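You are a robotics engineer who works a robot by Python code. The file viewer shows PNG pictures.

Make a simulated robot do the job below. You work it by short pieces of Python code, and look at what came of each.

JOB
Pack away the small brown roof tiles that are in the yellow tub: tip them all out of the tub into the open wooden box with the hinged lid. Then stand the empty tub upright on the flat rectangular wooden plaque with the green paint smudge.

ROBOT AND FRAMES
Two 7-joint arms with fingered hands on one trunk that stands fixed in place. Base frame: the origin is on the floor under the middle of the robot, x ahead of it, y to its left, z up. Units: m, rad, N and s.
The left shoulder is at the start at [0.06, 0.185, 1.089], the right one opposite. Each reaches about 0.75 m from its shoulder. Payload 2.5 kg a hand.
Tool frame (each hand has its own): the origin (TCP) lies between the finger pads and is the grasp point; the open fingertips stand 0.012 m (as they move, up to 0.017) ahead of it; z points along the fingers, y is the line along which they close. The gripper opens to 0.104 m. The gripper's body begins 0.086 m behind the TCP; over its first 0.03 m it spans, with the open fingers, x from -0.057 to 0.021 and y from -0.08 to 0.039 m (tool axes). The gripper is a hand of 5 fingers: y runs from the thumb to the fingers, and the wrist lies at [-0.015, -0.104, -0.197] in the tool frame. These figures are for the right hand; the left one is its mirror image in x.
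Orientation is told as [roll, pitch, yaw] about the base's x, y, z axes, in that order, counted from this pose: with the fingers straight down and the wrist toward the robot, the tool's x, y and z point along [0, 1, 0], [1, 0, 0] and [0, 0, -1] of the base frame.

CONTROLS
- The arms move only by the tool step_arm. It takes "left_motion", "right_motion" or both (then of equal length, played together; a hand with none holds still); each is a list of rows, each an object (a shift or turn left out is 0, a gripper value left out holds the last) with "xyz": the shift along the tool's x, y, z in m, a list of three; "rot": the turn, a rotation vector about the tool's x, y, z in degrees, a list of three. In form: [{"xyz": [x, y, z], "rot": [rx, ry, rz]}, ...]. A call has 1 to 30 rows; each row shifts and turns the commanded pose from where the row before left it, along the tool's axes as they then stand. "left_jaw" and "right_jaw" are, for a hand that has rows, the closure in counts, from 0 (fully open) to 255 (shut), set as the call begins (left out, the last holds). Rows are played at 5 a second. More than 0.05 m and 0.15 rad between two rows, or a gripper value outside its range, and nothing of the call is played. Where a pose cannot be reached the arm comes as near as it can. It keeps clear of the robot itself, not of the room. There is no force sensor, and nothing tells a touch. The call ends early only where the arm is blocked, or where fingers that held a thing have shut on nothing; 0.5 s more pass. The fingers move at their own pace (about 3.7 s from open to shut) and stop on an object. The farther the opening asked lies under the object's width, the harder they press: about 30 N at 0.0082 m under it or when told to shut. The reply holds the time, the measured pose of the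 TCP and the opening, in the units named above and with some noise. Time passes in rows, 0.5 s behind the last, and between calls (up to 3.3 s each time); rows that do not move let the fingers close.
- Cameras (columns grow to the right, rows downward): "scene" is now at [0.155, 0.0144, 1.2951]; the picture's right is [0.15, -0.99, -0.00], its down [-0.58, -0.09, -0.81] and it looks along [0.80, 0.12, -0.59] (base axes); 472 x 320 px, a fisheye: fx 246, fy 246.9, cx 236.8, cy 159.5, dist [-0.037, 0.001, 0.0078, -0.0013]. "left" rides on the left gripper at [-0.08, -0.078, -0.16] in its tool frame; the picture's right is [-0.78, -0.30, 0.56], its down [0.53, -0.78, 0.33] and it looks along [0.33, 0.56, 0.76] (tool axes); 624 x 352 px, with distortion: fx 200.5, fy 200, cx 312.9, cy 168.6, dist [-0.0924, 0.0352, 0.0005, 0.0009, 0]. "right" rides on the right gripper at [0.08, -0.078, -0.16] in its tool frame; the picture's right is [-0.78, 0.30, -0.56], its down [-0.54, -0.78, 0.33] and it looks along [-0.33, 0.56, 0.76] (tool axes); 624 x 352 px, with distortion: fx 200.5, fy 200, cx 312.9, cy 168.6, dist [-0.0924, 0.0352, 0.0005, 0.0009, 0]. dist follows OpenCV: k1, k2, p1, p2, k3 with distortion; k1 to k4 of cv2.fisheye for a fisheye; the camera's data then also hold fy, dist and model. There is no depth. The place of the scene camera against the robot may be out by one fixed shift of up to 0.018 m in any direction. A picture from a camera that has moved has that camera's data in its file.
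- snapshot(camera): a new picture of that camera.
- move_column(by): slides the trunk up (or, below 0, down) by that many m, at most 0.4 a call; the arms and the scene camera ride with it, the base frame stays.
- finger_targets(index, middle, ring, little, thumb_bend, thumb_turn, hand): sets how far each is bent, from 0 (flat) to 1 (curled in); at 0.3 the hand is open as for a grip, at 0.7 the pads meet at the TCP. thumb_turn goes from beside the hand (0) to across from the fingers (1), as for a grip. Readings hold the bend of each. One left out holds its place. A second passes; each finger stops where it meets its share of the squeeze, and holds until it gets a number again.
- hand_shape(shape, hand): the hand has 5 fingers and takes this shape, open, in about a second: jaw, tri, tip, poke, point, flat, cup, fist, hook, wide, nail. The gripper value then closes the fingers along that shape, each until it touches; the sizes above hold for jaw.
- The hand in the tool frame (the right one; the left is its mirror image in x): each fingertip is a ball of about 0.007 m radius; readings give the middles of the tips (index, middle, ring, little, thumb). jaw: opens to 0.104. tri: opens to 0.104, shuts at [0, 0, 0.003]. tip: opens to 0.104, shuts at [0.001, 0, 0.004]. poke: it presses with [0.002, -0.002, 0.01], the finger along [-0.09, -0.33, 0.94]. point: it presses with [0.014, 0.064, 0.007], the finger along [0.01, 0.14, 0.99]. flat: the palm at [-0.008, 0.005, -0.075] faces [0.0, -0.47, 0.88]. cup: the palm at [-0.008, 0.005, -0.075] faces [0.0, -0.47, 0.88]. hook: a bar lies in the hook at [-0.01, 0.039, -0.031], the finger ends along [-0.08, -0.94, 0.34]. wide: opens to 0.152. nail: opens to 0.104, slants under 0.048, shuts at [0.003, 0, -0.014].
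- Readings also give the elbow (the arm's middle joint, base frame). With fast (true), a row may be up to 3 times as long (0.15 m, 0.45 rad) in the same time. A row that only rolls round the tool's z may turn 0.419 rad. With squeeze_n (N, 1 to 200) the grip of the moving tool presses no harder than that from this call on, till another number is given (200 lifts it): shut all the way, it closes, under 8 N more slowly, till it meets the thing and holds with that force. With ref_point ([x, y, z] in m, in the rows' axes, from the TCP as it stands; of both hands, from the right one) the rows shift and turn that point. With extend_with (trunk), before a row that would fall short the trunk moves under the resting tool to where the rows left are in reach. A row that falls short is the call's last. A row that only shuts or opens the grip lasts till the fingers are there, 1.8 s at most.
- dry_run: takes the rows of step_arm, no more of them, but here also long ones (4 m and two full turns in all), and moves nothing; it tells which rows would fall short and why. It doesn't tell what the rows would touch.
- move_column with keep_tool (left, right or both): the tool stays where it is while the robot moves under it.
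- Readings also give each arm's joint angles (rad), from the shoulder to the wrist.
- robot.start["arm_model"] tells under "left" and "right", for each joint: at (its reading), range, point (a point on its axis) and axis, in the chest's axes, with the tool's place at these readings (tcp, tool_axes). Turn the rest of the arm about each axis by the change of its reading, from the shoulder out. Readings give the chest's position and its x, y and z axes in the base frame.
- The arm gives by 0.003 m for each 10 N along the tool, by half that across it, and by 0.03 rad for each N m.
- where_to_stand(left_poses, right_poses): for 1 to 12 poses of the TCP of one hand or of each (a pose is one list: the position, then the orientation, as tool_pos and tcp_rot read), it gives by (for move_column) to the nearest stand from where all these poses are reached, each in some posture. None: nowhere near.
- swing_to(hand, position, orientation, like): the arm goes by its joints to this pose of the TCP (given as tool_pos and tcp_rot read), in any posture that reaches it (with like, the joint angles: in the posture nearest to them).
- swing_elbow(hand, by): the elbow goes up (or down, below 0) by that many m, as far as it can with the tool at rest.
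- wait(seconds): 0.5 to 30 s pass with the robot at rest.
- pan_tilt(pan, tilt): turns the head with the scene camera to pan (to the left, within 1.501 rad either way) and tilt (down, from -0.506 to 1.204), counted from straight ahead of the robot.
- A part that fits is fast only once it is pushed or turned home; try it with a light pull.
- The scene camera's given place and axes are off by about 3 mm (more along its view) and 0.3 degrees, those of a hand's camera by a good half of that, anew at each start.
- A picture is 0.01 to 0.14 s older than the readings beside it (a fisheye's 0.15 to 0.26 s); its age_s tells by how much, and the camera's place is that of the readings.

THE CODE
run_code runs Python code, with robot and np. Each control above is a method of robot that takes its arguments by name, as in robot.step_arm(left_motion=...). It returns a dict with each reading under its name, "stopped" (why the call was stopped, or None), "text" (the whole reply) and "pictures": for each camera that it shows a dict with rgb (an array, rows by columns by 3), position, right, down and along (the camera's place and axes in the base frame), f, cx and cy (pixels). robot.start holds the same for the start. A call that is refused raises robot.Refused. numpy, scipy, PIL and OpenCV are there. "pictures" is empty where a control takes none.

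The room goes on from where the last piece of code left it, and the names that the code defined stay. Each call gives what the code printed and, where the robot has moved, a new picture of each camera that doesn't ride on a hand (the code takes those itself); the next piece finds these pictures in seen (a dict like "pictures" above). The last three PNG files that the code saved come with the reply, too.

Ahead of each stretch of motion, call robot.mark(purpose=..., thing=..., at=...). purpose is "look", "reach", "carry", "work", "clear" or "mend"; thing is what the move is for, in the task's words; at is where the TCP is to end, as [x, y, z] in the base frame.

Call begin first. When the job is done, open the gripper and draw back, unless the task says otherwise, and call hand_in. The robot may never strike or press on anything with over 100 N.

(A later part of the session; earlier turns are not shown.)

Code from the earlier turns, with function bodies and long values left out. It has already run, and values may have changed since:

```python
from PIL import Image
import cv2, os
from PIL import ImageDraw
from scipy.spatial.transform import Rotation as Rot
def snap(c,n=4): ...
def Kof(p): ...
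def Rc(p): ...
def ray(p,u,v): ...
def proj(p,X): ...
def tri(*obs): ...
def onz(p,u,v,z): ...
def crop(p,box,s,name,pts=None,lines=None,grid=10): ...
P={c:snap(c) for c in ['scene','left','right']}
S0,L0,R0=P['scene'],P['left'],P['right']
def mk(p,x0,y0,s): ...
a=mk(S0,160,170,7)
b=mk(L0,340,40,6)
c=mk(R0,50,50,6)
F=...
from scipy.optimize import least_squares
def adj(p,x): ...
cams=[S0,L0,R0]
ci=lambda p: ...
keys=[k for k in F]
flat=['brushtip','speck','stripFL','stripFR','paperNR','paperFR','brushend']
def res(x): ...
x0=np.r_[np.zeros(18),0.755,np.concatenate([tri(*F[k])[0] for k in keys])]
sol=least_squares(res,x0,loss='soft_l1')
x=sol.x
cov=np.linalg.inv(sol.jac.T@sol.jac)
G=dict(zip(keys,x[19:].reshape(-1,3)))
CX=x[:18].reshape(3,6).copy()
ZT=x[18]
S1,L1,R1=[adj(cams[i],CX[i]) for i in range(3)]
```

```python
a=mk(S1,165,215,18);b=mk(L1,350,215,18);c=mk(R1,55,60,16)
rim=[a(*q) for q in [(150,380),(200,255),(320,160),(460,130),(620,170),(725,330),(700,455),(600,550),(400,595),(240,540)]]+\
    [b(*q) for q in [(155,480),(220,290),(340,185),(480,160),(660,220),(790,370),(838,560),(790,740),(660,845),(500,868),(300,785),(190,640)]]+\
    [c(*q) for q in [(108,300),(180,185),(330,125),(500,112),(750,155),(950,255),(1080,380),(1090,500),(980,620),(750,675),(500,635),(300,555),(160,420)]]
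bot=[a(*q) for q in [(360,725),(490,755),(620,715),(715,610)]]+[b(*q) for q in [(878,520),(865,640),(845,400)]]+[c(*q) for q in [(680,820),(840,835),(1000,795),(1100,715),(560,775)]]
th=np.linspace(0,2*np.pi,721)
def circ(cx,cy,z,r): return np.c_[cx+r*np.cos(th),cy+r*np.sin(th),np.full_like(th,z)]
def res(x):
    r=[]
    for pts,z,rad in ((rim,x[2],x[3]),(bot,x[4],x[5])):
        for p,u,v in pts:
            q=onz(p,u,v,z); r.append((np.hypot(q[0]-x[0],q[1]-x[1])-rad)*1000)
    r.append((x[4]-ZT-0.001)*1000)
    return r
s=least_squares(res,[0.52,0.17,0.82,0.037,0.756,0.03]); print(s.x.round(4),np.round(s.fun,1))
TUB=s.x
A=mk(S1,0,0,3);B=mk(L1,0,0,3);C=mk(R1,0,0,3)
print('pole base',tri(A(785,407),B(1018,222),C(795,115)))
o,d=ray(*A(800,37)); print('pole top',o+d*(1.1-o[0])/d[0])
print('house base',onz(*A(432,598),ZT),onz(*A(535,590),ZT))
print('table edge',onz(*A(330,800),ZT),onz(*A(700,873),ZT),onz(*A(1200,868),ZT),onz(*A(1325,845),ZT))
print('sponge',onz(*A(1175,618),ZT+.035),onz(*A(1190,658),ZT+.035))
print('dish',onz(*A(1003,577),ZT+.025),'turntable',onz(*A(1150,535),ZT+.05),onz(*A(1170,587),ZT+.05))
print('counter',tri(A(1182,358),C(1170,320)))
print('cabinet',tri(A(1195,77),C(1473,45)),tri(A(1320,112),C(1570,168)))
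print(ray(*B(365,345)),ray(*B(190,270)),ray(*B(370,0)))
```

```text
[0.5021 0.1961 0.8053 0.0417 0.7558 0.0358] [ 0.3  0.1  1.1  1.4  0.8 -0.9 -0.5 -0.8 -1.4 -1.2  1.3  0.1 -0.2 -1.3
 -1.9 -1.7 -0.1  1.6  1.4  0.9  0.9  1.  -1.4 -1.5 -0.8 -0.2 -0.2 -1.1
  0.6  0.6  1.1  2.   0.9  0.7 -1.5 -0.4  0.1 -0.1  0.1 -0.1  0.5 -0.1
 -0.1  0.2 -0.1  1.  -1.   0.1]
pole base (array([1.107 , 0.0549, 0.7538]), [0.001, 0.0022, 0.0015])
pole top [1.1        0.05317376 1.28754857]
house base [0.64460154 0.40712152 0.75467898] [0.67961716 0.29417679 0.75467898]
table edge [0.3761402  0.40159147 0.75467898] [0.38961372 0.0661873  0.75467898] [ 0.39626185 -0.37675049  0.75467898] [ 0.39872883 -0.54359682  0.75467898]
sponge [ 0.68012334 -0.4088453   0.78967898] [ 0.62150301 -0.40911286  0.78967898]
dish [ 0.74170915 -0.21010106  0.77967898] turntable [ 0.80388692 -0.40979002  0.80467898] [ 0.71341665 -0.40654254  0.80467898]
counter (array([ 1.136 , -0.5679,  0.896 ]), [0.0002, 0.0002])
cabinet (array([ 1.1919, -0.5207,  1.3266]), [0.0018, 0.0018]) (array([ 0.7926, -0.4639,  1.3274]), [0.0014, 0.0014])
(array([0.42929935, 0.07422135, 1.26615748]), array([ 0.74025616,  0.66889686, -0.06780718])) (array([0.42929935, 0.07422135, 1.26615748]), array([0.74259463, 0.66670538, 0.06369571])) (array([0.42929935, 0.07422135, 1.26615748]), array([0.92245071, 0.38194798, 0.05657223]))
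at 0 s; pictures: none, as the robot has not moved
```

```python
R00=np.array([[0,1,0],[1,0,0],[0,0,-1.]]).T
def rpy2R(r): return Rot.from_euler('xyz',r).as_matrix()@R00
def R2rpy(R): return Rot.from_matrix(R@R00.T).as_euler('xyz')
def seg(a,b,r0,r1,n): 
    return [list(np.array(a)+(np.array(b)-a)*t)+[r0+(r1-r0)*t] for t in np.linspace(0,1,n)]
def handmodel(side,w=0.078):
    t=w/2+0.007; S=[]
    for xt,xk,dz in ((0.006,0.012,0.003),(-0.011,-0.008,0.004),(-0.028,-0.028,0),(-0.043,-0.047,-0.017)):
        k=[xk,0.03,-0.07+dz/2]; m=[(xt+2*xk)/3,0.033+t*0.45,-0.04+dz*.7]; d=[(2*xt+xk)/3,0.018+t*.8,-0.02+dz]; tp=[xt,t,dz]
        S+=seg(k,m,0.011,0.009,4)+seg(m,d,0.009,0.009,3)[1:]+seg(d,tp,0.009,0.0075,3)[1:]
        S+=seg(k,[xk*0.8-0.003,-0.035,-0.11],0.012,0.018,6)[1:]
    S+=seg([0.003,-0.03,-0.09],[0.002,-0.015-t*0.65,-0.04],0.019,0.012,5)+seg([0.002,-0.015-t*0.65,-0.04],[0,-t,0.002],0.011,0.0075,5)
    S+=seg([-0.015,-0.055,-0.132],[-0.015,-0.104,-0.197],0.04,0.04,4)
    S+=[[0.084,-0.085,-0.169,0.028]]+seg([0.08,-0.085,-0.17],[0.0,-0.08,-0.165],0.012,0.012,5)
    S=np.array(S)
    if side=='left': S[:,0]*=-1
    return S
def drawS(p,box,s,name,S):
    x0,y0,x1,y1=box
    im=Image.fromarray(p['rgb']).crop(box).resize(((x1-x0)*s,(y1-y0)*s),Image.BICUBIC); d=ImageDraw.Draw(im)
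    for (u,v),q in zip(proj(p,S[:,:3]),S):
        r=p['f']*q[3]/np.linalg.norm(q[:3]-p['position'])*s; X,Y=(u-x0+.5)*s,(v-y0+.5)*s
        d.ellipse([X-r,Y-r,X+r,Y+r],outline='magenta')
    im.save(name)
st=robot.start
def world(S,pos,R): return np.c_[S[:,:3]@R.T+pos,S[:,3]]
Sw=np.r_[world(handmodel('left',.104),st['left_tool_pos'],rpy2R(st['left_tcp_rot'])),world(handmodel('right',.104),st['right_tool_pos'],rpy2R(st['right_tcp_rot']))]
drawS(S1,(90,0,472,250),4,'a.png',Sw)
crop(S1,(300,205,380,300),13,'b.png',grid=5)
crop(R1,(200,135,305,222),13,'c.png',grid=5)
```

```text
at 0 s; pictures: a.png, b.png, c.png
```

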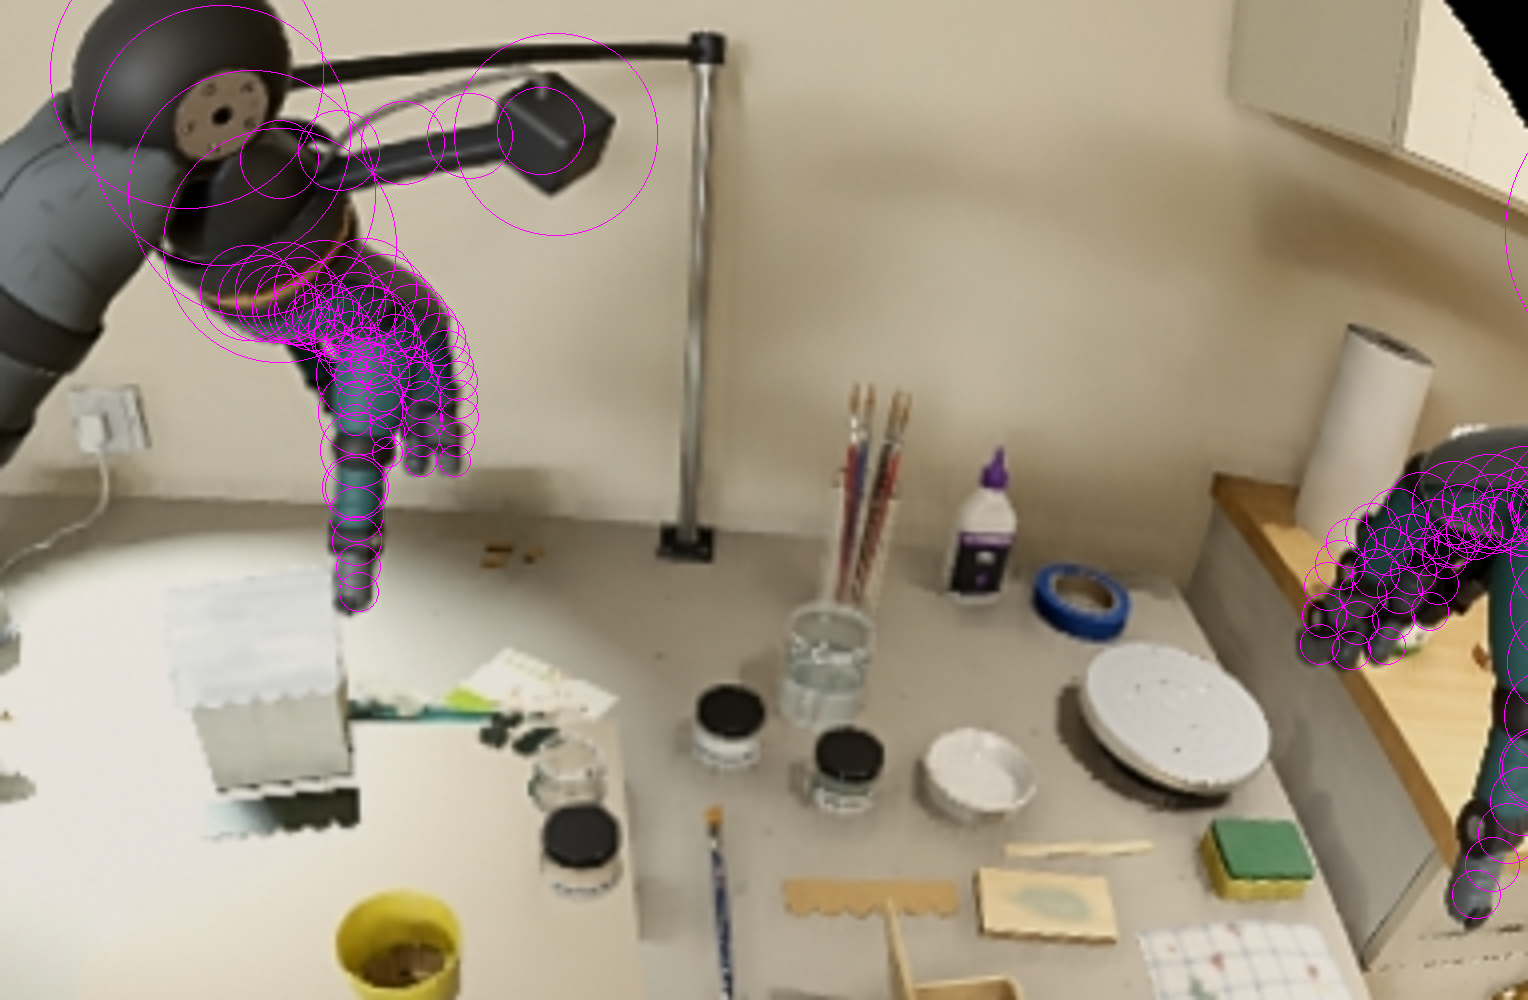

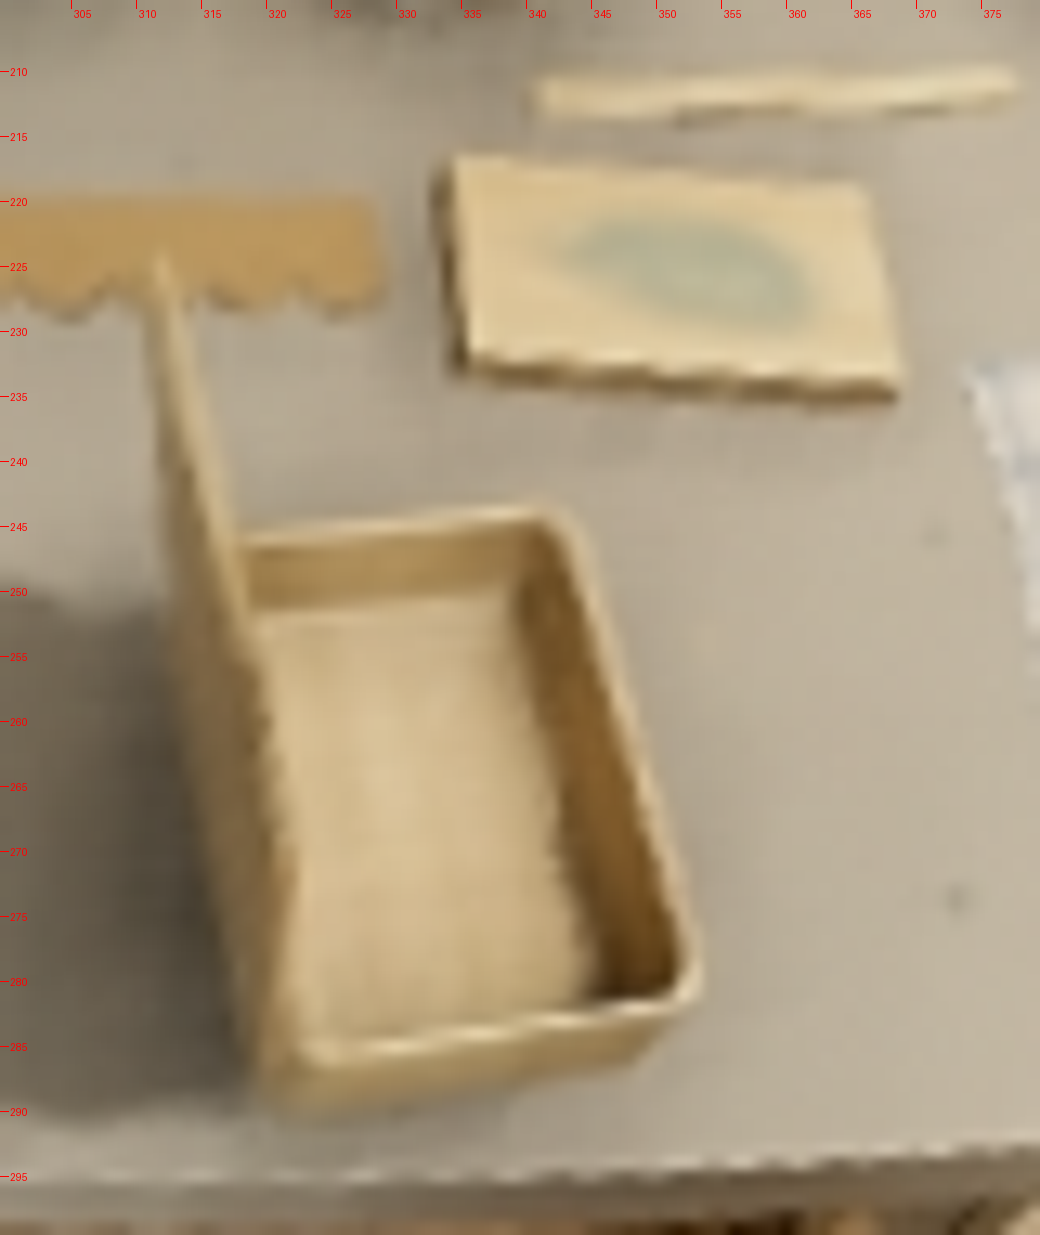

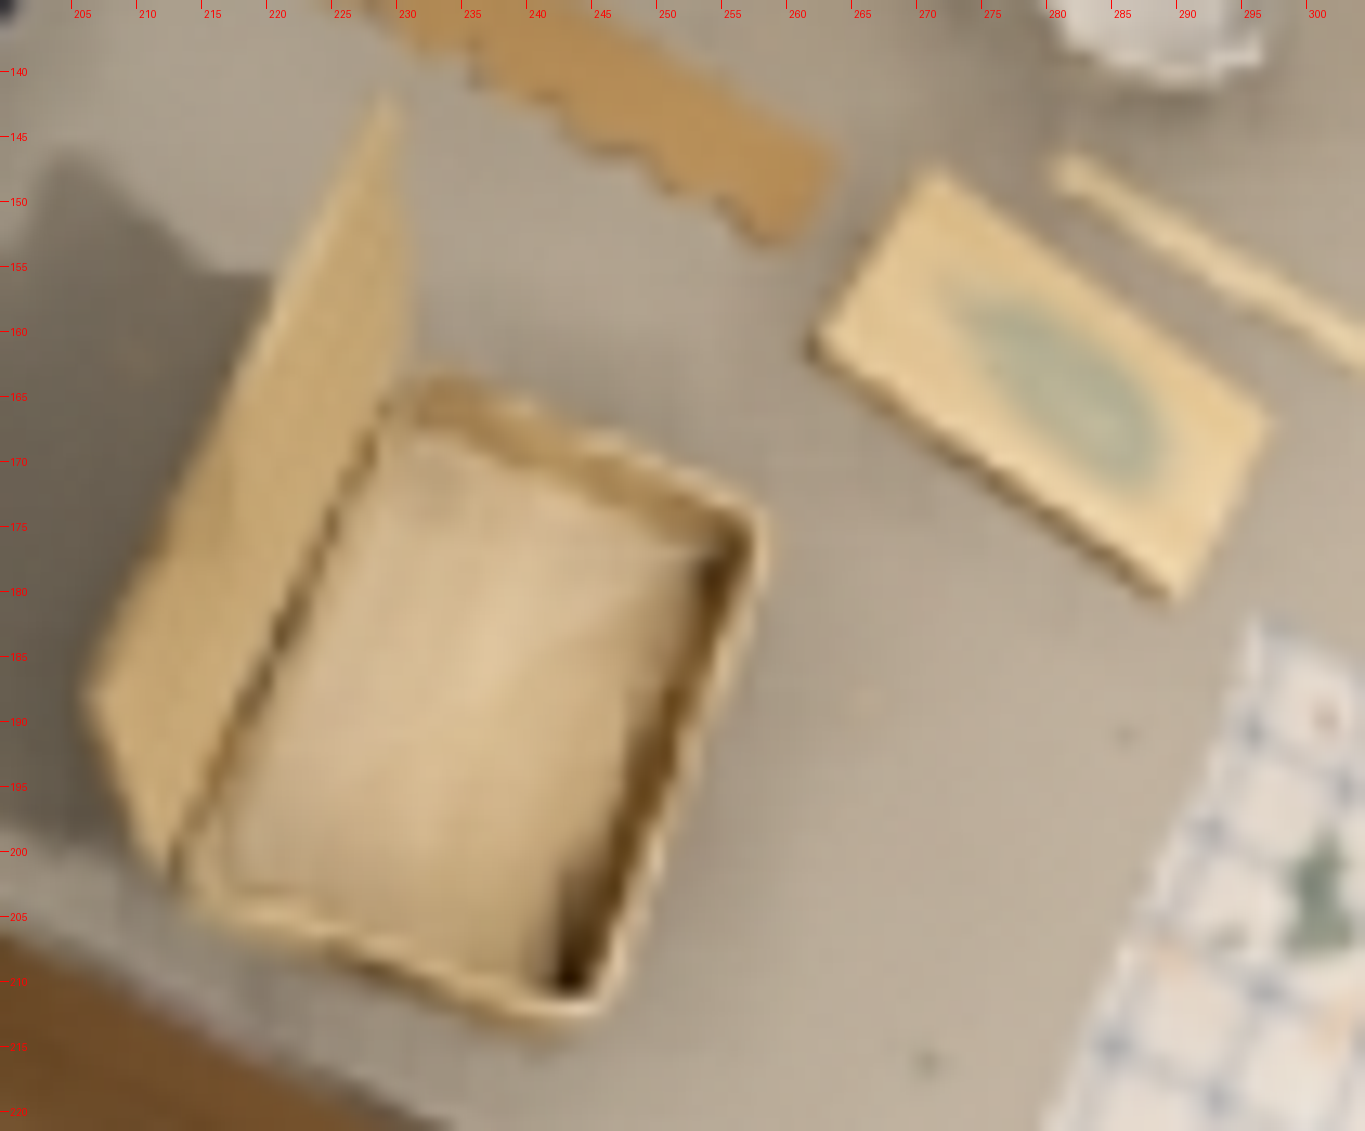

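```python
a=mk(S1,300,205,13);c=mk(R1,200,135,13);b=mk(L1,340,40,6)
E={'far':[a(280,535),a(480,515),c(520,400),c(700,478),b(1230,657),b(1370,575)],
   'right':[a(600,600),a(685,900),c(745,600),c(635,920),b(1530,568),b(1690,622)],
   'near':[a(380,1046),a(620,1016),c(300,925),c(520,997)],
   'left':[c(372,480),c(215,830)]}
def res(x):
    cx,cy,yaw,L,W,z=x; r=[]
    ex=np.array([np.cos(yaw),np.sin(yaw),0]);ey=np.array([-np.sin(yaw),np.cos(yaw),0])
    for k,pts in E.items():
        for q in pts:
            d=onz(*q,z)-[cx,cy,z]
            r.append({'far':d@ex-L/2,'near':d@ex+L/2,'left':d@ey-W/2,'right':d@ey+W/2}[k]*1000)
    return r
s=least_squares(res,[0.46,-0.17,0.14,0.12,0.08,0.787]); BOX=s.x; print(BOX.round(4),np.round(s.fun,1))
print('lid',tri(a(160,255),c(388,95),b(1116,655)),tri(a(292,880),c(85,695)))
pl=[tri(a(453,155),c(932,163),b(1030,368)),tri(a(868,185),c(1277,418),b(1477,138)),tri(a(903,383),c(1182,600)),tri(a(468,355),c(815,335),b(1175,472))]
print(pl, np.mean([q[0] for q in pl],0))
for z in (0.76,0.765):
    print(z,[onz(*q,z).round(4) for q in (c(932,163),c(1277,418),c(1182,600),c(815,335))])
print('specks',tri(a(957,900),c(928,1063)),tri(a(933,535),c(1126,735)))
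```

```text
[ 0.4675 -0.1751  0.1446  0.1175  0.0807  0.7871] [-0.6 -0.5  0.5  0.9 -0.1 -0.3 -1.2 -0.5  0.6  0.   0.4  0.7  0.7 -0.9
 -0.4  0.7 -0.2  0.2]
lid (array([ 0.5171, -0.0968,  0.8786]), [0.0003, 0.0006, 0.0006]) (array([ 0.3982, -0.1135,  0.8711]), [0.0031, 0.0031])
[(array([ 0.6446, -0.2006,  0.768 ]), [0.0004, 0.0006, 0.0007]), (array([ 0.6394, -0.3098,  0.7677]), [0.0004, 0.0003, 0.0003]), (array([ 0.5785, -0.3056,  0.7685]), [0.0005, 0.0005]), (array([ 0.5863, -0.1973,  0.7675]), [0.0006, 0.0005, 0.0007])] [ 0.6122   -0.253325  0.767925]
0.76 [array([ 0.6508, -0.2018,  0.76  ]), array([ 0.6444, -0.3126,  0.76  ]), array([ 0.5829, -0.3087,  0.76  ]), array([ 0.5907, -0.1978,  0.76  ])]
0.765 [array([ 0.6473, -0.2011,  0.765 ]), array([ 0.641 , -0.3109,  0.765 ]), array([ 0.5801, -0.307 ,  0.765 ]), array([ 0.5878, -0.1971,  0.765 ])]
specks (array([ 0.4501, -0.2985,  0.7567]), [0.0002, 0.0002]) (array([ 0.5439, -0.3101,  0.7579]), [0.0002, 0.0002])
at 0 s; pictures: none, as the robot has not moved
```

```python
ZT=0.757; PLQ=np.array([0.6125,-0.2535,0.766])
_hm=handmodel
def handmodel2(side,w=0.078):
    S=_hm(side,w); S[S[:,3]==0.04,3]=0.036; S[S[:,3]==0.028,3]=0.021; return S
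d2r=np.radians
Rz=lambda a:Rot.from_euler('z',a,degrees=True).as_matrix()
Ry=lambda a:Rot.from_euler('y',a,degrees=True).as_matrix()
Rx=lambda a:Rot.from_euler('x',a,degrees=True).as_matrix()
def sdbox(Pn,c,R,h):
    q=np.abs((Pn-c)@R)-h
    return np.linalg.norm(np.maximum(q,0),axis=-1)+np.minimum(q.max(-1),0)
def setobs():
    global RB,CB,OBS
    RB=Rz(np.degrees(BOX[2])); CB=np.array([BOX[0],BOX[1],BOX[5]]); L,W=BOX[3],BOX[4]; H=BOX[5]-ZT
    OBS={'table':(np.array([0.785,0.1,ZT-0.1]),np.eye(3),np.array([0.4,0.65,0.1]))}
    for n,cc,h in (('far',[L/2,0,-H/2],[.002,W/2,H/2]),('near',[-L/2,0,-H/2],[.002,W/2,H/2]),('left',[0,W/2,-H/2],[L/2,.002,H/2]),('right',[0,-W/2,-H/2],[L/2,.002,H/2])):
        OBS[n]=(CB+RB@cc,RB,np.array(h))
    RL=RB@Rx(-18.5)
    OBS['lid']=(CB+RB@[0,W/2+0.002,0]+RL@[0,0,0.048],RL,np.array([0.061,0.003,0.048]))
setobs()
print((np.array([0.5171,-0.0968,0.8786])-CB)@RB,(np.array([0.3982,-0.1135,0.8711])-CB)@RB)
def clear(S,detail=False):
    D={k:(sdbox(S[...,:3],*v)-S[...,3]).min(-1) for k,v in OBS.items()}
    if detail: k=min(D,key=D.get); return k,round(float(D[k]),4)
    return np.min(list(D.values()),0)
HT=0.05;RT=0.0415;RBt=0.036
tt=np.linspace(0,2*np.pi,24,endpoint=False)
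TS=np.concatenate([np.c_[(r-.001)*np.cos(tt),(r-.001)*np.sin(tt),np.full(24,h),np.full(24,0.001)] for r,h in ((RT,HT),((RT+RBt)/2,HT/2),(RBt,0))])
# grasp frame: tub bottom centre, approach along +x; ys=-1: fingers to the right, +1: to the left
def grasp(side,alpha,pron):
    ys=(-1 if side=='right' else 1)*(-1 if pron else 1)
    z=np.array([np.cos(d2r(alpha)),0,-np.sin(d2r(alpha))]); y=np.array([0,ys,0.]); R=np.c_[np.cross(y,z),y,z]
    return np.array([-0.003 if pron else 0.005,0,0.028 if pron else 0.037]),R
SH={'left':np.array([0.06,0.185,1.089]),'right':np.array([0.06,-0.185,1.089])}
def bend(side,pos,R,dz=0):
    w=pos+R@[0.015 if side=='left' else -0.015,-0.104,-0.197]; ax=R@[0,0.602,0.799]; s=SH[side]+[0,0,dz]
    d=np.linalg.norm(w-s)
    if d>0.515 or d<0.2: return 999
    u=(w-s)/d; a1=(0.271**2-0.256**2+d*d)/(2*d); h=np.sqrt(0.271**2-a1**2)
    dn=np.array([0,0,-1.]);dn-=u*(dn@u);dn/=np.linalg.norm(dn); out=np.cross(u,dn)*(1 if side=='left' else -1)
    B=[]
    for sw in (20,50,80,110):
        e=s+u*a1+h*(dn*np.cos(d2r(sw))+out*np.sin(d2r(sw))); B.append(np.degrees(np.arccos((w-e)@ax/0.256)))
    return min(B)
out=[]
hs=np.arange(0,0.1,0.005)
for side in ('right','left'):
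  HM=handmodel2(side)
  for pron in (0,1):
    for alpha in (30,40,55,70):
      gp,gR=grasp(side,alpha,pron); ALL=np.r_[world(HM,gp,gR),TS]
      for phi in range(-120,121,20):
        for psi in range(-180,180,20):
            H=[];Bd=[]
            for tilt in (130,105,80):
                R=Rz(psi+8)@Ry(tilt)@Rz(-phi); lip=Rz(phi)@[RT,0,HT]
                o=CB+Rz(psi+8)@[-0.015,0,0]-R@lip
                bd=min(bend(side,o+R@gp+[0,0,0.02],R@gR,dz) for dz in (0,-0.1)); Bd.append(round(bd))
                if bd>105: break
                S=world(ALL,o,R)[None]+hs[:,None,None]*np.array([0,0,1,0]); cl=clear(S)
                bad=np.where(cl<0.01)[0]; H.append(0 if len(bad)==0 else round(hs[bad[-1]]+0.005,3))
                if H[-1]>0.05: break
            else: out.append((max(H),side,pron,alpha,phi,psi,H,Bd))
out.sort(key=lambda q:(q[0],max(q[7])))
print(len(out))
for q in out[:70]: print(q[1:6],[float(h) for h in q[6]],q[7])
```

```text
[0.06040393 0.07034232 0.09151788] [-0.05966161  0.07094648  0.08401788]
code8:44: RuntimeWarning: invalid value encountered in arccos
  e=s+u*a1+h*(dn*np.cos(d2r(sw))+out*np.sin(d2r(sw))); B.append(np.degrees(np.arccos((w-e)@ax/0.256)))
69
('right', 0, 40, 40, -180) [0.015, 0.01, 0.015] [65, 54, 53]
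('right', 0, 30, 40, -180) [0.015, 0.01, 0.015] [67, 62, 65]
('right', 1, 30, 20, -180) [0.02, 0.005, 0.015] [59, 73, 77]
('right', 1, 30, 20, 160) [0.02, 0.005, 0.015] [86, 88, 84]
('right', 0, 30, 60, 140) [0.015, 0.015, 0.025] [41, 26, 14]
('left', 0, 55, 20, -180) [0.025, 0.02, 0.025] [56, 64, 49]
('left', 0, 55, 40, -180) [0.025, 0.02, 0.015] [70, 73, 62]
('right', 1, 40, 20, -180) [0.025, 0.01, 0.015] [50, 77, 75]
('right', 1, 40, 20, 160) [0.025, 0.01, 0.015] [82, 94, 85]
('right', 0, 30, 40, 160) [0.03, 0.01, 0.015] [37, 32, 36]
('right', 0, 40, 60, 140) [0.03, 0.015, 0.025] [41, 19, 9]
('left', 0, 55, 40, 160) [0.03, 0.02, 0.02] [50, 61, 53]
('right', 1, 30, 40, -180) [0.03, 0.015, 0.015] [44, 45, 62]
('left', 0, 40, 20, -180) [0.03, 0.025, 0.03] [63, 61, 51]
('right', 0, 30, 60, 160) [0.03, 0.015, 0.02] [65, 50, 40]
('right', 1, 30, 40, 160) [0.03, 0.015, 0.015] [63, 64, 66]
('left', 0, 30, 20, -180) [0.03, 0.025, 0.03] [68, 57, 57]
('right', 1, 30, 40, 140) [0.03, 0.015, 0.015] [88, 80, 71]
('right', 0, 30, 80, 120) [0.035, 0.02, 0.02] [50, 33, 10]
('left', 0, 30, 20, 160) [0.035, 0.0, 0.015] [54, 43, 59]
('left', 0, 70, 40, -180) [0.035, 0.025, 0.02] [63, 67, 59]
('left', 0, 40, 80, 120) [0.035, 0.03, 0.03] [51, 68, 69]
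('left', 0, 55, 60, 160) [0.035, 0.025, 0.025] [66, 72, 67]
('right', 1, 55, 20, -180) [0.035, 0.02, 0.015] [46, 71, 77]
('left', 0, 30, 80, 120) [0.03, 0.03, 0.035] [61, 71, 83]
('right', 0, 30, 60, 120) [0.04, 0.015, 0.025] [20, 11, 11]
('right', 0, 40, 40, 160) [0.04, 0.01, 0.015] [38, 23, 25]
('left', 0, 70, 20, -180) [0.04, 0.02, 0.025] [51, 53, 52]
('right', 1, 40, 40, -180) [0.04, 0.025, 0.015] [35, 50, 58]
('right', 1, 30, 60, 140) [0.04, 0.025, 0.025] [59, 60, 49]
('left', 0, 70, 60, 160) [0.04, 0.025, 0.025] [55, 64, 58]
('left', 0, 55, 80, 140) [0.04, 0.03, 0.03] [59, 71, 69]
('right', 1, 40, 40, 160) [0.04, 0.02, 0.015] [57, 73, 66]
('left', 0, 70, 60, -180) [0.04, 0.03, 0.025] [78, 76, 68]
('right', 1, 40, 40, 140) [0.04, 0.02, 0.015] [87, 89, 74]
('right', 1, 40, 0, -180) [0.03, 0.03, 0.04] [71, 90, 92]
('right', 1, 30, 0, -180) [0.03, 0.03, 0.04] [78, 97, 93]
('right', 0, 30, 40, 140) [0.045, 0.01, 0.015] [15, 1, 10]
('left', 0, 40, 20, 160) [0.045, 0.0, 0.015] [44, 44, 46]
('right', 1, 30, 60, 160) [0.045, 0.03, 0.025] [39, 37, 47]
('right', 1, 40, 60, 160) [0.045, 0.025, 0.025] [32, 48, 45]
('left', 0, 30, 0, -180) [0.04, 0.04, 0.045] [48, 43, 33]
('right', 1, 30, 60, -180) [0.045, 0.03, 0.02] [13, 21, 52]
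('right', 0, 30, 20, -180) [0.045, 0.03, 0.035] [41, 42, 55]
('right', 0, 40, 80, 120) [0.045, 0.025, 0.02] [55, 33, 15]
('right', 0, 40, 60, 160) [0.045, 0.015, 0.02] [65, 44, 28]
('right', 1, 40, 60, 140) [0.045, 0.03, 0.025] [60, 72, 54]
('left', 0, 70, 80, 160) [0.045, 0.03, 0.03] [68, 73, 70]
('left', 0, 40, 100, 120) [0.04, 0.04, 0.045] [64, 70, 76]
('left', 0, 55, 100, 140) [0.045, 0.04, 0.045] [72, 74, 76]
('right', 1, 55, 40, 160) [0.045, 0.03, 0.02] [59, 81, 72]
('right', 1, 30, 60, 120) [0.045, 0.025, 0.025] [86, 79, 56]
('left', 0, 30, 100, 120) [0.035, 0.035, 0.045] [71, 75, 87]
('right', 1, 55, 20, 160) [0.04, 0.045, 0.015] [80, 93, 89]
('right', 1, 55, 0, -180) [0.045, 0.03, 0.04] [68, 77, 94]
('right', 1, 40, 80, 160) [0.05, 0.03, 0.035] [9, 22, 26]
('right', 1, 30, 80, 160) [0.05, 0.03, 0.035] [7, 8, 32]
('right', 1, 30, 80, 140) [0.05, 0.03, 0.035] [28, 39, 25]
('right', 1, 55, 60, -180) [0.05, 0.03, 0.025] [10, 37, 41]
('right', 1, 40, 60, -180) [0.05, 0.035, 0.025] [13, 21, 43]
('right', 0, 40, 20, -180) [0.05, 0.035, 0.035] [40, 36, 44]
('left', 0, 40, 0, -180) [0.05, 0.04, 0.045] [42, 51, 32]
('right', 1, 40, 80, 140) [0.05, 0.03, 0.035] [26, 54, 33]
('left', 0, 55, 60, 140) [0.05, 0.025, 0.02] [44, 59, 58]
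('right', 1, 55, 40, -180) [0.05, 0.035, 0.02] [21, 64, 59]
('right', 1, 55, 60, 160) [0.05, 0.03, 0.025] [31, 66, 53]
('right', 1, 30, 80, 120) [0.05, 0.035, 0.035] [54, 69, 40]
('left', 0, 30, 100, 100) [0.04, 0.035, 0.05] [50, 61, 74]
('left', 0, 70, 100, 160) [0.05, 0.045, 0.04] [82, 78, 87]
at 0 s; pictures: none, as the robot has not moved
```

```python
HM=handmodel2('right')
hs=np.arange(-0.01,0.1,0.002)
for alpha in (36,40):
  gp,gR=grasp('right',alpha,0); gp=np.array([0.004,0,0.036]); ALL=np.r_[world(HM,gp,gR),TS]
  for phi in (30,38,46,54):
    for psi in (160,170,180,190):
        H=[]
        for tilt in (70,90,110,125,140):
            R=Rz(psi+8)@Ry(tilt)@Rz(-phi); lip=Rz(phi)@[RT,0,HT]
            o=CB+RB@[0.022,-0.003,0]-R@lip
            S=world(ALL,o,R)[None]+hs[:,None,None]*np.array([0,0,1,0]); cl=clear(S)
            bad=np.where(cl<0.009)[0]; H.append('%d %s'%(round((hs[bad[-1]]+0.002)*1000),clear(S[bad[-1]],True)[0]) if len(bad) else '-')
        print(alpha,phi,psi,H)
```

```text
36 30 160 ['20 far', '4 right', '18 lid', '44 lid', '62 lid']
36 30 170 ['16 far', '4 right', '10 lid', '28 lid', '50 lid']
36 30 180 ['12 lid', '4 right', '4 lid', '10 lid', '22 lid']
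36 30 190 ['24 lid', '8 lid', '0 right', '24 table', '72 table']
36 38 160 ['20 far', '8 right', '4 right', '30 lid', '56 lid']
36 38 170 ['16 far', '8 right', '4 right', '12 lid', '34 lid']
36 38 180 ['14 right', '8 right', '4 right', '2 right', '78 table']
36 38 190 ['16 far', '8 right', '4 right', '42 table', '84 table']
36 46 160 ['20 far', '12 right', '8 right', '12 lid', '44 lid']
36 46 170 ['18 right', '12 right', '8 right', '6 lid', '76 table']
36 46 180 ['16 right', '12 right', '6 right', '44 table', '94 table']
36 46 190 ['16 far', '10 right', '16 table', '58 table', '94 table']
36 54 160 ['20 far', '14 right', '8 right', '12 right', '36 table']
36 54 170 ['18 right', '12 right', '8 right', '22 table', '100 table']
36 54 180 ['16 right', '12 right', '10 table', '66 table', '100 table']
36 54 190 ['16 far', '10 right', '32 table', '72 table', '100 table']
40 30 160 ['20 far', '4 right', '20 lid', '46 lid', '66 lid']
40 30 170 ['16 far', '4 right', '14 lid', '32 lid', '52 lid']
40 30 180 ['12 lid', '6 lid', '6 lid', '10 lid', '66 table']
40 30 190 ['26 lid', '10 lid', '0 right', '36 table', '84 table']
40 38 160 ['20 far', '8 right', '4 right', '32 lid', '58 lid']
40 38 170 ['16 far', '8 right', '4 right', '14 lid', '36 lid']
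40 38 180 ['14 right', '8 right', '4 right', '2 right', '90 table']
40 38 190 ['16 far', '8 right', '6 table', '54 table', '94 table']
40 46 160 ['20 far', '12 right', '8 right', '16 lid', '48 lid']
40 46 170 ['18 right', '12 right', '8 right', '8 right', '92 table']
40 46 180 ['16 right', '12 right', '6 right', '52 table', '100 table']
40 46 190 ['16 far', '10 right', '24 table', '68 table', '100 table']
40 54 160 ['20 far', '14 right', '8 right', '14 right', '92 table']
40 54 170 ['18 right', '12 right', '10 right', '32 table', '100 table']
40 54 180 ['16 right', '12 right', '8 right', '74 table', '100 table']
40 54 190 ['16 far', '10 right', '40 table', '80 table', '100 table']
at 0 s; pictures: none, as the robot has not moved
```

```python
from scipy.optimize import differential_evolution
ALPHA=37
gp,gR=grasp('right',ALPHA,0); gp=np.array([0.004,0,0.0365]); ALL=np.r_[world(HM,gp,gR),TS]
def pourpose(tilt,phi,psi,lx,ly,lz):
    R=Rz(psi+np.degrees(BOX[2]))@Ry(tilt)@Rz(-phi); lip=Rz(phi)@[RT,0,HT]
    return CB+RB@[lx,ly,lz]-R@lip,R
def allclear(S):
    return {k:round(float((sdbox(S[...,:3],*v)-S[...,3]).min())*1000) for k,v in OBS.items()}
for tilt,lz in ((70,.025),(90,.018),(110,.016),(125,.016),(135,.018),(145,.022)):
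    def f(x):
        o,R=pourpose(tilt,*x,lz); S=world(ALL,o,R); S[S[:,3]>0.02,3]+=0.004
        return -clear(S)+0.00002*abs(x[1]-180)+0.00002*abs(x[0]-35)+0.02*abs(x[2]-0.02)+0.1*abs(x[3])
    s=differential_evolution(f,[(20,55),(155,195),(0.005,0.028),(-0.006,0.006)],seed=0,maxiter=40,tol=1e-3)
    o,R=pourpose(tilt,*s.x,lz); tp=o+R@gp; tR=R@gR
    print(tilt,s.x.round(3),allclear(world(ALL,o,R)),'tcp',tp.round(3),'wrist',(tp+tR@[-0.015,-0.104,-0.197]).round(3),'cam',(tp+tR@[0.08,-0.078,-0.16]).round(3))
    print(robot.where_to_stand(right_poses=[list(tp)+list(R2rpy(tR))])['text'])
```

```text
70 [ 3.84890e+01  1.76371e+02  2.70000e-02 -3.00000e-03] {'table': 43, 'far': 20, 'near': 87, 'left': 33, 'right': 21, 'lid': 20} tcp [ 0.52  -0.17   0.844] wrist [ 0.458 -0.36   0.942] cam [ 0.384 -0.292  0.911]
by: -0.1
90 [ 3.11210e+01  1.55006e+02  2.00000e-02 -6.00000e-03] {'table': 48, 'far': 24, 'near': 62, 'left': 35, 'right': 24, 'lid': 24} tcp [ 0.502 -0.18   0.843] wrist [ 0.349 -0.317  0.932] cam [ 0.317 -0.237  0.871]
by: 0.0
110 [ 3.58150e+01  1.94149e+02  1.60000e-02 -6.00000e-03] {'table': 26, 'far': 30, 'near': 65, 'left': 32, 'right': 23, 'lid': 22} tcp [ 0.483 -0.177  0.844] wrist [ 0.437 -0.392  0.877] cam [ 0.38  -0.338  0.807]
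by: -0.2
125 [ 3.68500e+01  1.83183e+02  5.00000e-03 -6.00000e-03] {'table': 23, 'far': 46, 'near': 39, 'left': 30, 'right': 24, 'lid': 19} tcp [ 0.462 -0.18   0.842] wrist [ 0.373 -0.385  0.839] cam [ 0.346 -0.316  0.764]
by: -0.1
135 [ 3.99840e+01  1.78068e+02  5.00000e-03 -6.00000e-03] {'table': 20, 'far': 51, 'near': 27, 'left': 30, 'right': 24, 'lid': 17} tcp [ 0.456 -0.18   0.842] wrist [ 0.359 -0.378  0.809] cam [ 0.348 -0.303  0.736]
by: -0.1
145 [ 2.81680e+01  1.82286e+02  5.00000e-03 -6.00000e-03] {'table': 16, 'far': 56, 'near': 28, 'left': 33, 'right': 27, 'lid': 12} tcp [ 0.45  -0.183  0.842] wrist [ 0.343 -0.376  0.811] cam [ 0.352 -0.309  0.73 ]
by: -0.1
at 0 s; pictures: scene
```

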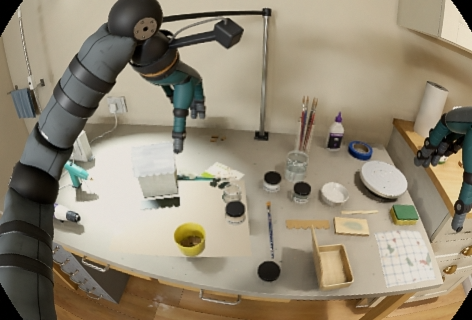

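```python
np.set_printoptions(suppress=True,linewidth=200)
AM=robot.start['arm_model']['right']; LIM=np.array(AM['range'])
def fk(q,chest=np.array([0.0027,0.0002,1.0886]),cR=np.array(st['chest axes']).T):
    R=np.eye(3);t=np.zeros(3);pts=[]
    for i in range(7):
        p=np.array(AM['point'][i]); pts.append(R@p+t)
        Ri=cv2.Rodrigues(np.array(AM['axis'][i])*(q[i]-AM['at'][i]))[0]
        t=t+R@(p-Ri@p); R=R@Ri
    return chest+cR@(R@AM['tcp']+t), cR@R@np.array(AM['tool_axes']).T, np.array(pts)@cR.T+chest
q0=np.array(st['right_joint angles']); print(fk(q0)[0],fk(q0)[2][3])
def ik(pos,R,qs,dz=0,w=0.003):
    ch=np.array([0.0027,0.0002,1.0886+dz]); mid=LIM.mean(1); half=(LIM[:,1]-LIM[:,0])/2
    def r(q):
        p,Rq,_=fk(q,ch); return np.r_[p-pos,0.3*Rot.from_matrix(Rq@R.T).as_rotvec(),w*((q-mid)/half)**3,0.001*(q-qs)]
    s=least_squares(r,np.clip(qs,LIM[:,0]+.031,LIM[:,1]-.031),bounds=(LIM[:,0]+.03,LIM[:,1]-.03)); return s.x,np.linalg.norm(s.fun[:6]),fk(s.x,ch)[2]
TB=np.array([TUB[0],TUB[1],ZT])
for beta in (60,75,90):
    R=Rz(beta); q,e,pts=ik(TB+R@gp,R@gR,q0); print('pick',beta,q.round(2),round(e,4),pts[3].round(3),pts[5].round(3))
qp=q
for dz in (0,-0.1,-0.15):
    q=qp
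    for k in [(0,35,120,0.02,-0.03,0.12),(40,35,155,0.025,-0.01,0.06),(70,35,172,.025,-.003,.025),(90,35,176,.02,-.003,.018),(110,35,178,.015,-.003,.016),(125,35,178,.008,-.004,.016),(140,33,179,.005,-.005,.02)]:
        o,R=pourpose(*k); q,e,pts=ik(o+R@gp,R@gR,q,dz); print(dz,k[0],q.round(2),round(e,4),pts[3].round(3),pts[5].round(3),clear(world(ALL,o,R),True))
    for beta in (30,50,70):
        R=Rz(beta); q,e,pts=ik(PLQ+R@gp,R@gR,qp,dz); print('place',beta,q.round(2),round(e,4),pts[3].round(3),pts[5].round(3))
```

```text
[ 0.34865793 -0.2059086   1.14727591] [ 0.05127764 -0.37660628  1.27908749]
pick 60 [-1.12  2.54  0.61  2.14  2.83  0.63  0.43] 0.2527 [ 0.272 -0.329  1.173] [ 0.329 -0.154  0.995]
pick 75 [-1.12  2.54  0.83  2.13  0.26 -0.53  2.97] 0.2229 [ 0.273 -0.326  1.176] [ 0.337 -0.121  1.037]
pick 90 [-1.12  2.54  0.72  2.07  2.83  0.34  0.21] 0.2142 [ 0.272 -0.327  1.175] [ 0.351 -0.142  1.017]
0 0 [-1.12  1.94  0.76  1.56  2.83 -0.52 -0.23] 0.0357 [ 0.166 -0.431  1.124] [ 0.4   -0.387  1.032] ('right', 0.069)
0 40 [-1.12  2.11  0.77  1.58  2.83 -0.53 -1.04] 0.0644 [ 0.2   -0.41   1.141] [ 0.426 -0.334  1.046] ('far', 0.025)
0 70 [-1.12  1.99  0.8   1.77  2.83 -0.47 -1.64] 0.0931 [ 0.176 -0.425  1.129] [ 0.391 -0.322  1.036] ('far', 0.018)
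0 90 [-1.12  1.81  0.81  1.93  2.83 -0.44 -2.02] 0.111 [ 0.135 -0.443  1.11 ] [ 0.35  -0.333  1.026] ('lid', 0.0168)
0 110 [-1.12  1.58  0.81  2.07  2.83 -0.49 -2.42] 0.1365 [ 0.08  -0.454  1.083] [ 0.302 -0.349  1.01 ] ('lid', 0.015)
0 125 [ 0.12  0.43  0.2   1.41  2.08 -1.4  -2.59] 0.0 [ 0.109 -0.3    0.849] [ 0.354 -0.371  0.844] ('lid', 0.014)
0 140 [ 0.14  0.29  0.36  1.32  2.02 -1.61 -2.87] 0.0001 [ 0.112 -0.267  0.836] [ 0.344 -0.373  0.813] ('lid', 0.0118)
place 30 [-1.12  2.54  0.12  1.66  2.83  0.63  0.93] 0.072 [ 0.269 -0.336  1.168] [ 0.393 -0.31   0.946]
place 50 [-1.12  2.54  0.15  1.6   2.6   0.51  0.95] 0.046 [ 0.269 -0.336  1.168] [ 0.409 -0.312  0.955]
place 70 [-1.12  2.54  0.06  1.45  1.77  0.52  1.59] 0.0603 [ 0.269 -0.337  1.167] [ 0.424 -0.353  0.965]
-0.1 0 [-1.04  1.98  0.88  1.42  2.8  -0.74 -0.1 ] 0.0001 [ 0.17  -0.426  1.038] [ 0.422 -0.403  1.   ] ('right', 0.069)
-0.1 40 [-1.12  2.14  0.95  1.39  2.83 -0.79 -0.95] 0.0195 [ 0.207 -0.404  1.047] [ 0.454 -0.352  1.006] ('far', 0.025)
-0.1 70 [-1.12  2.    0.98  1.65  2.83 -0.65 -1.53] 0.0464 [ 0.179 -0.423  1.034] [ 0.415 -0.335  0.99 ] ('far', 0.018)
-0.1 90 [-1.12  1.83  1.    1.85  2.83 -0.56 -1.88] 0.0649 [ 0.14  -0.441  1.016] [ 0.371 -0.338  0.977] ('lid', 0.0168)
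-0.1 110 [-1.12  1.64  1.01  2.04  2.83 -0.52 -2.22] 0.0937 [ 0.095 -0.453  0.994] [ 0.324 -0.344  0.965] ('lid', 0.015)
-0.1 125 [ 0.16  0.54  0.22  1.69  2.12 -1.27 -2.27] 0.0 [ 0.114 -0.328  0.766] [ 0.354 -0.371  0.844] ('lid', 0.014)
-0.1 140 [ 0.15  0.34  0.39  1.66  2.06 -1.47 -2.53] 0.0 [ 0.116 -0.282  0.743] [ 0.344 -0.373  0.813] ('lid', 0.0118)
place 30 [-0.99  2.54  0.12  1.65  2.83  0.56  0.93] 0.062 [ 0.257 -0.336  1.094] [ 0.41  -0.312  0.89 ]
place 50 [-1.    2.46  0.26  1.58  2.71  0.35  0.77] 0.0001 [ 0.249 -0.35   1.088] [ 0.428 -0.311  0.909]
place 70 [-1.12  2.43  0.28  1.26  1.15  0.43  2.11] 0.0001 [ 0.255 -0.357  1.063] [ 0.459 -0.37   0.909]
-0.15 0 [-0.94  1.99  0.91  1.4   2.72 -0.83  0.05] 0.0001 [ 0.167 -0.424  1.002] [ 0.422 -0.403  1.   ] ('right', 0.069)
-0.15 40 [-1.12  2.18  1.04  1.26  2.83 -0.93 -0.9 ] 0.001 [ 0.215 -0.396  1.003] [ 0.468 -0.36   0.993] ('far', 0.025)
-0.15 70 [-1.12  2.02  1.08  1.56  2.83 -0.76 -1.47] 0.0269 [ 0.184 -0.42   0.988] [ 0.427 -0.342  0.973] ('far', 0.018)
-0.15 90 [-1.12  1.84  1.11  1.79  2.83 -0.64 -1.8 ] 0.0456 [ 0.145 -0.439  0.97 ] [ 0.381 -0.343  0.959] ('lid', 0.0168)
-0.15 110 [-1.12  1.67  1.12  2.    2.83 -0.55 -2.12] 0.0755 [ 0.102 -0.452  0.95 ] [ 0.334 -0.344  0.946] ('lid', 0.015)
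-0.15 125 [ 0.22  0.61  0.23  1.78  2.12 -1.21 -2.11] 0.0 [ 0.127 -0.344  0.73 ] [ 0.354 -0.371  0.844] ('lid', 0.014)
-0.15 140 [ 0.21  0.39  0.4   1.77  2.06 -1.41 -2.36] 0.0 [ 0.129 -0.294  0.701] [ 0.344 -0.373  0.813] ('lid', 0.0118)
place 30 [-0.82  2.54  0.06  1.69  2.83  0.45  0.94] 0.0677 [ 0.236 -0.337  1.075] [ 0.41  -0.319  0.889]
place 50 [-0.82  2.52  0.16  1.62  2.7   0.27  0.87] 0.0002 [ 0.235 -0.339  1.074] [ 0.428 -0.311  0.909]
place 70 [-1.12  2.18  0.75  1.35  2.83 -0.27  0.14] 0.0074 [ 0.214 -0.398  0.997] [ 0.454 -0.366  0.915]
at 0 s; pictures: none, as the robot has not moved
```

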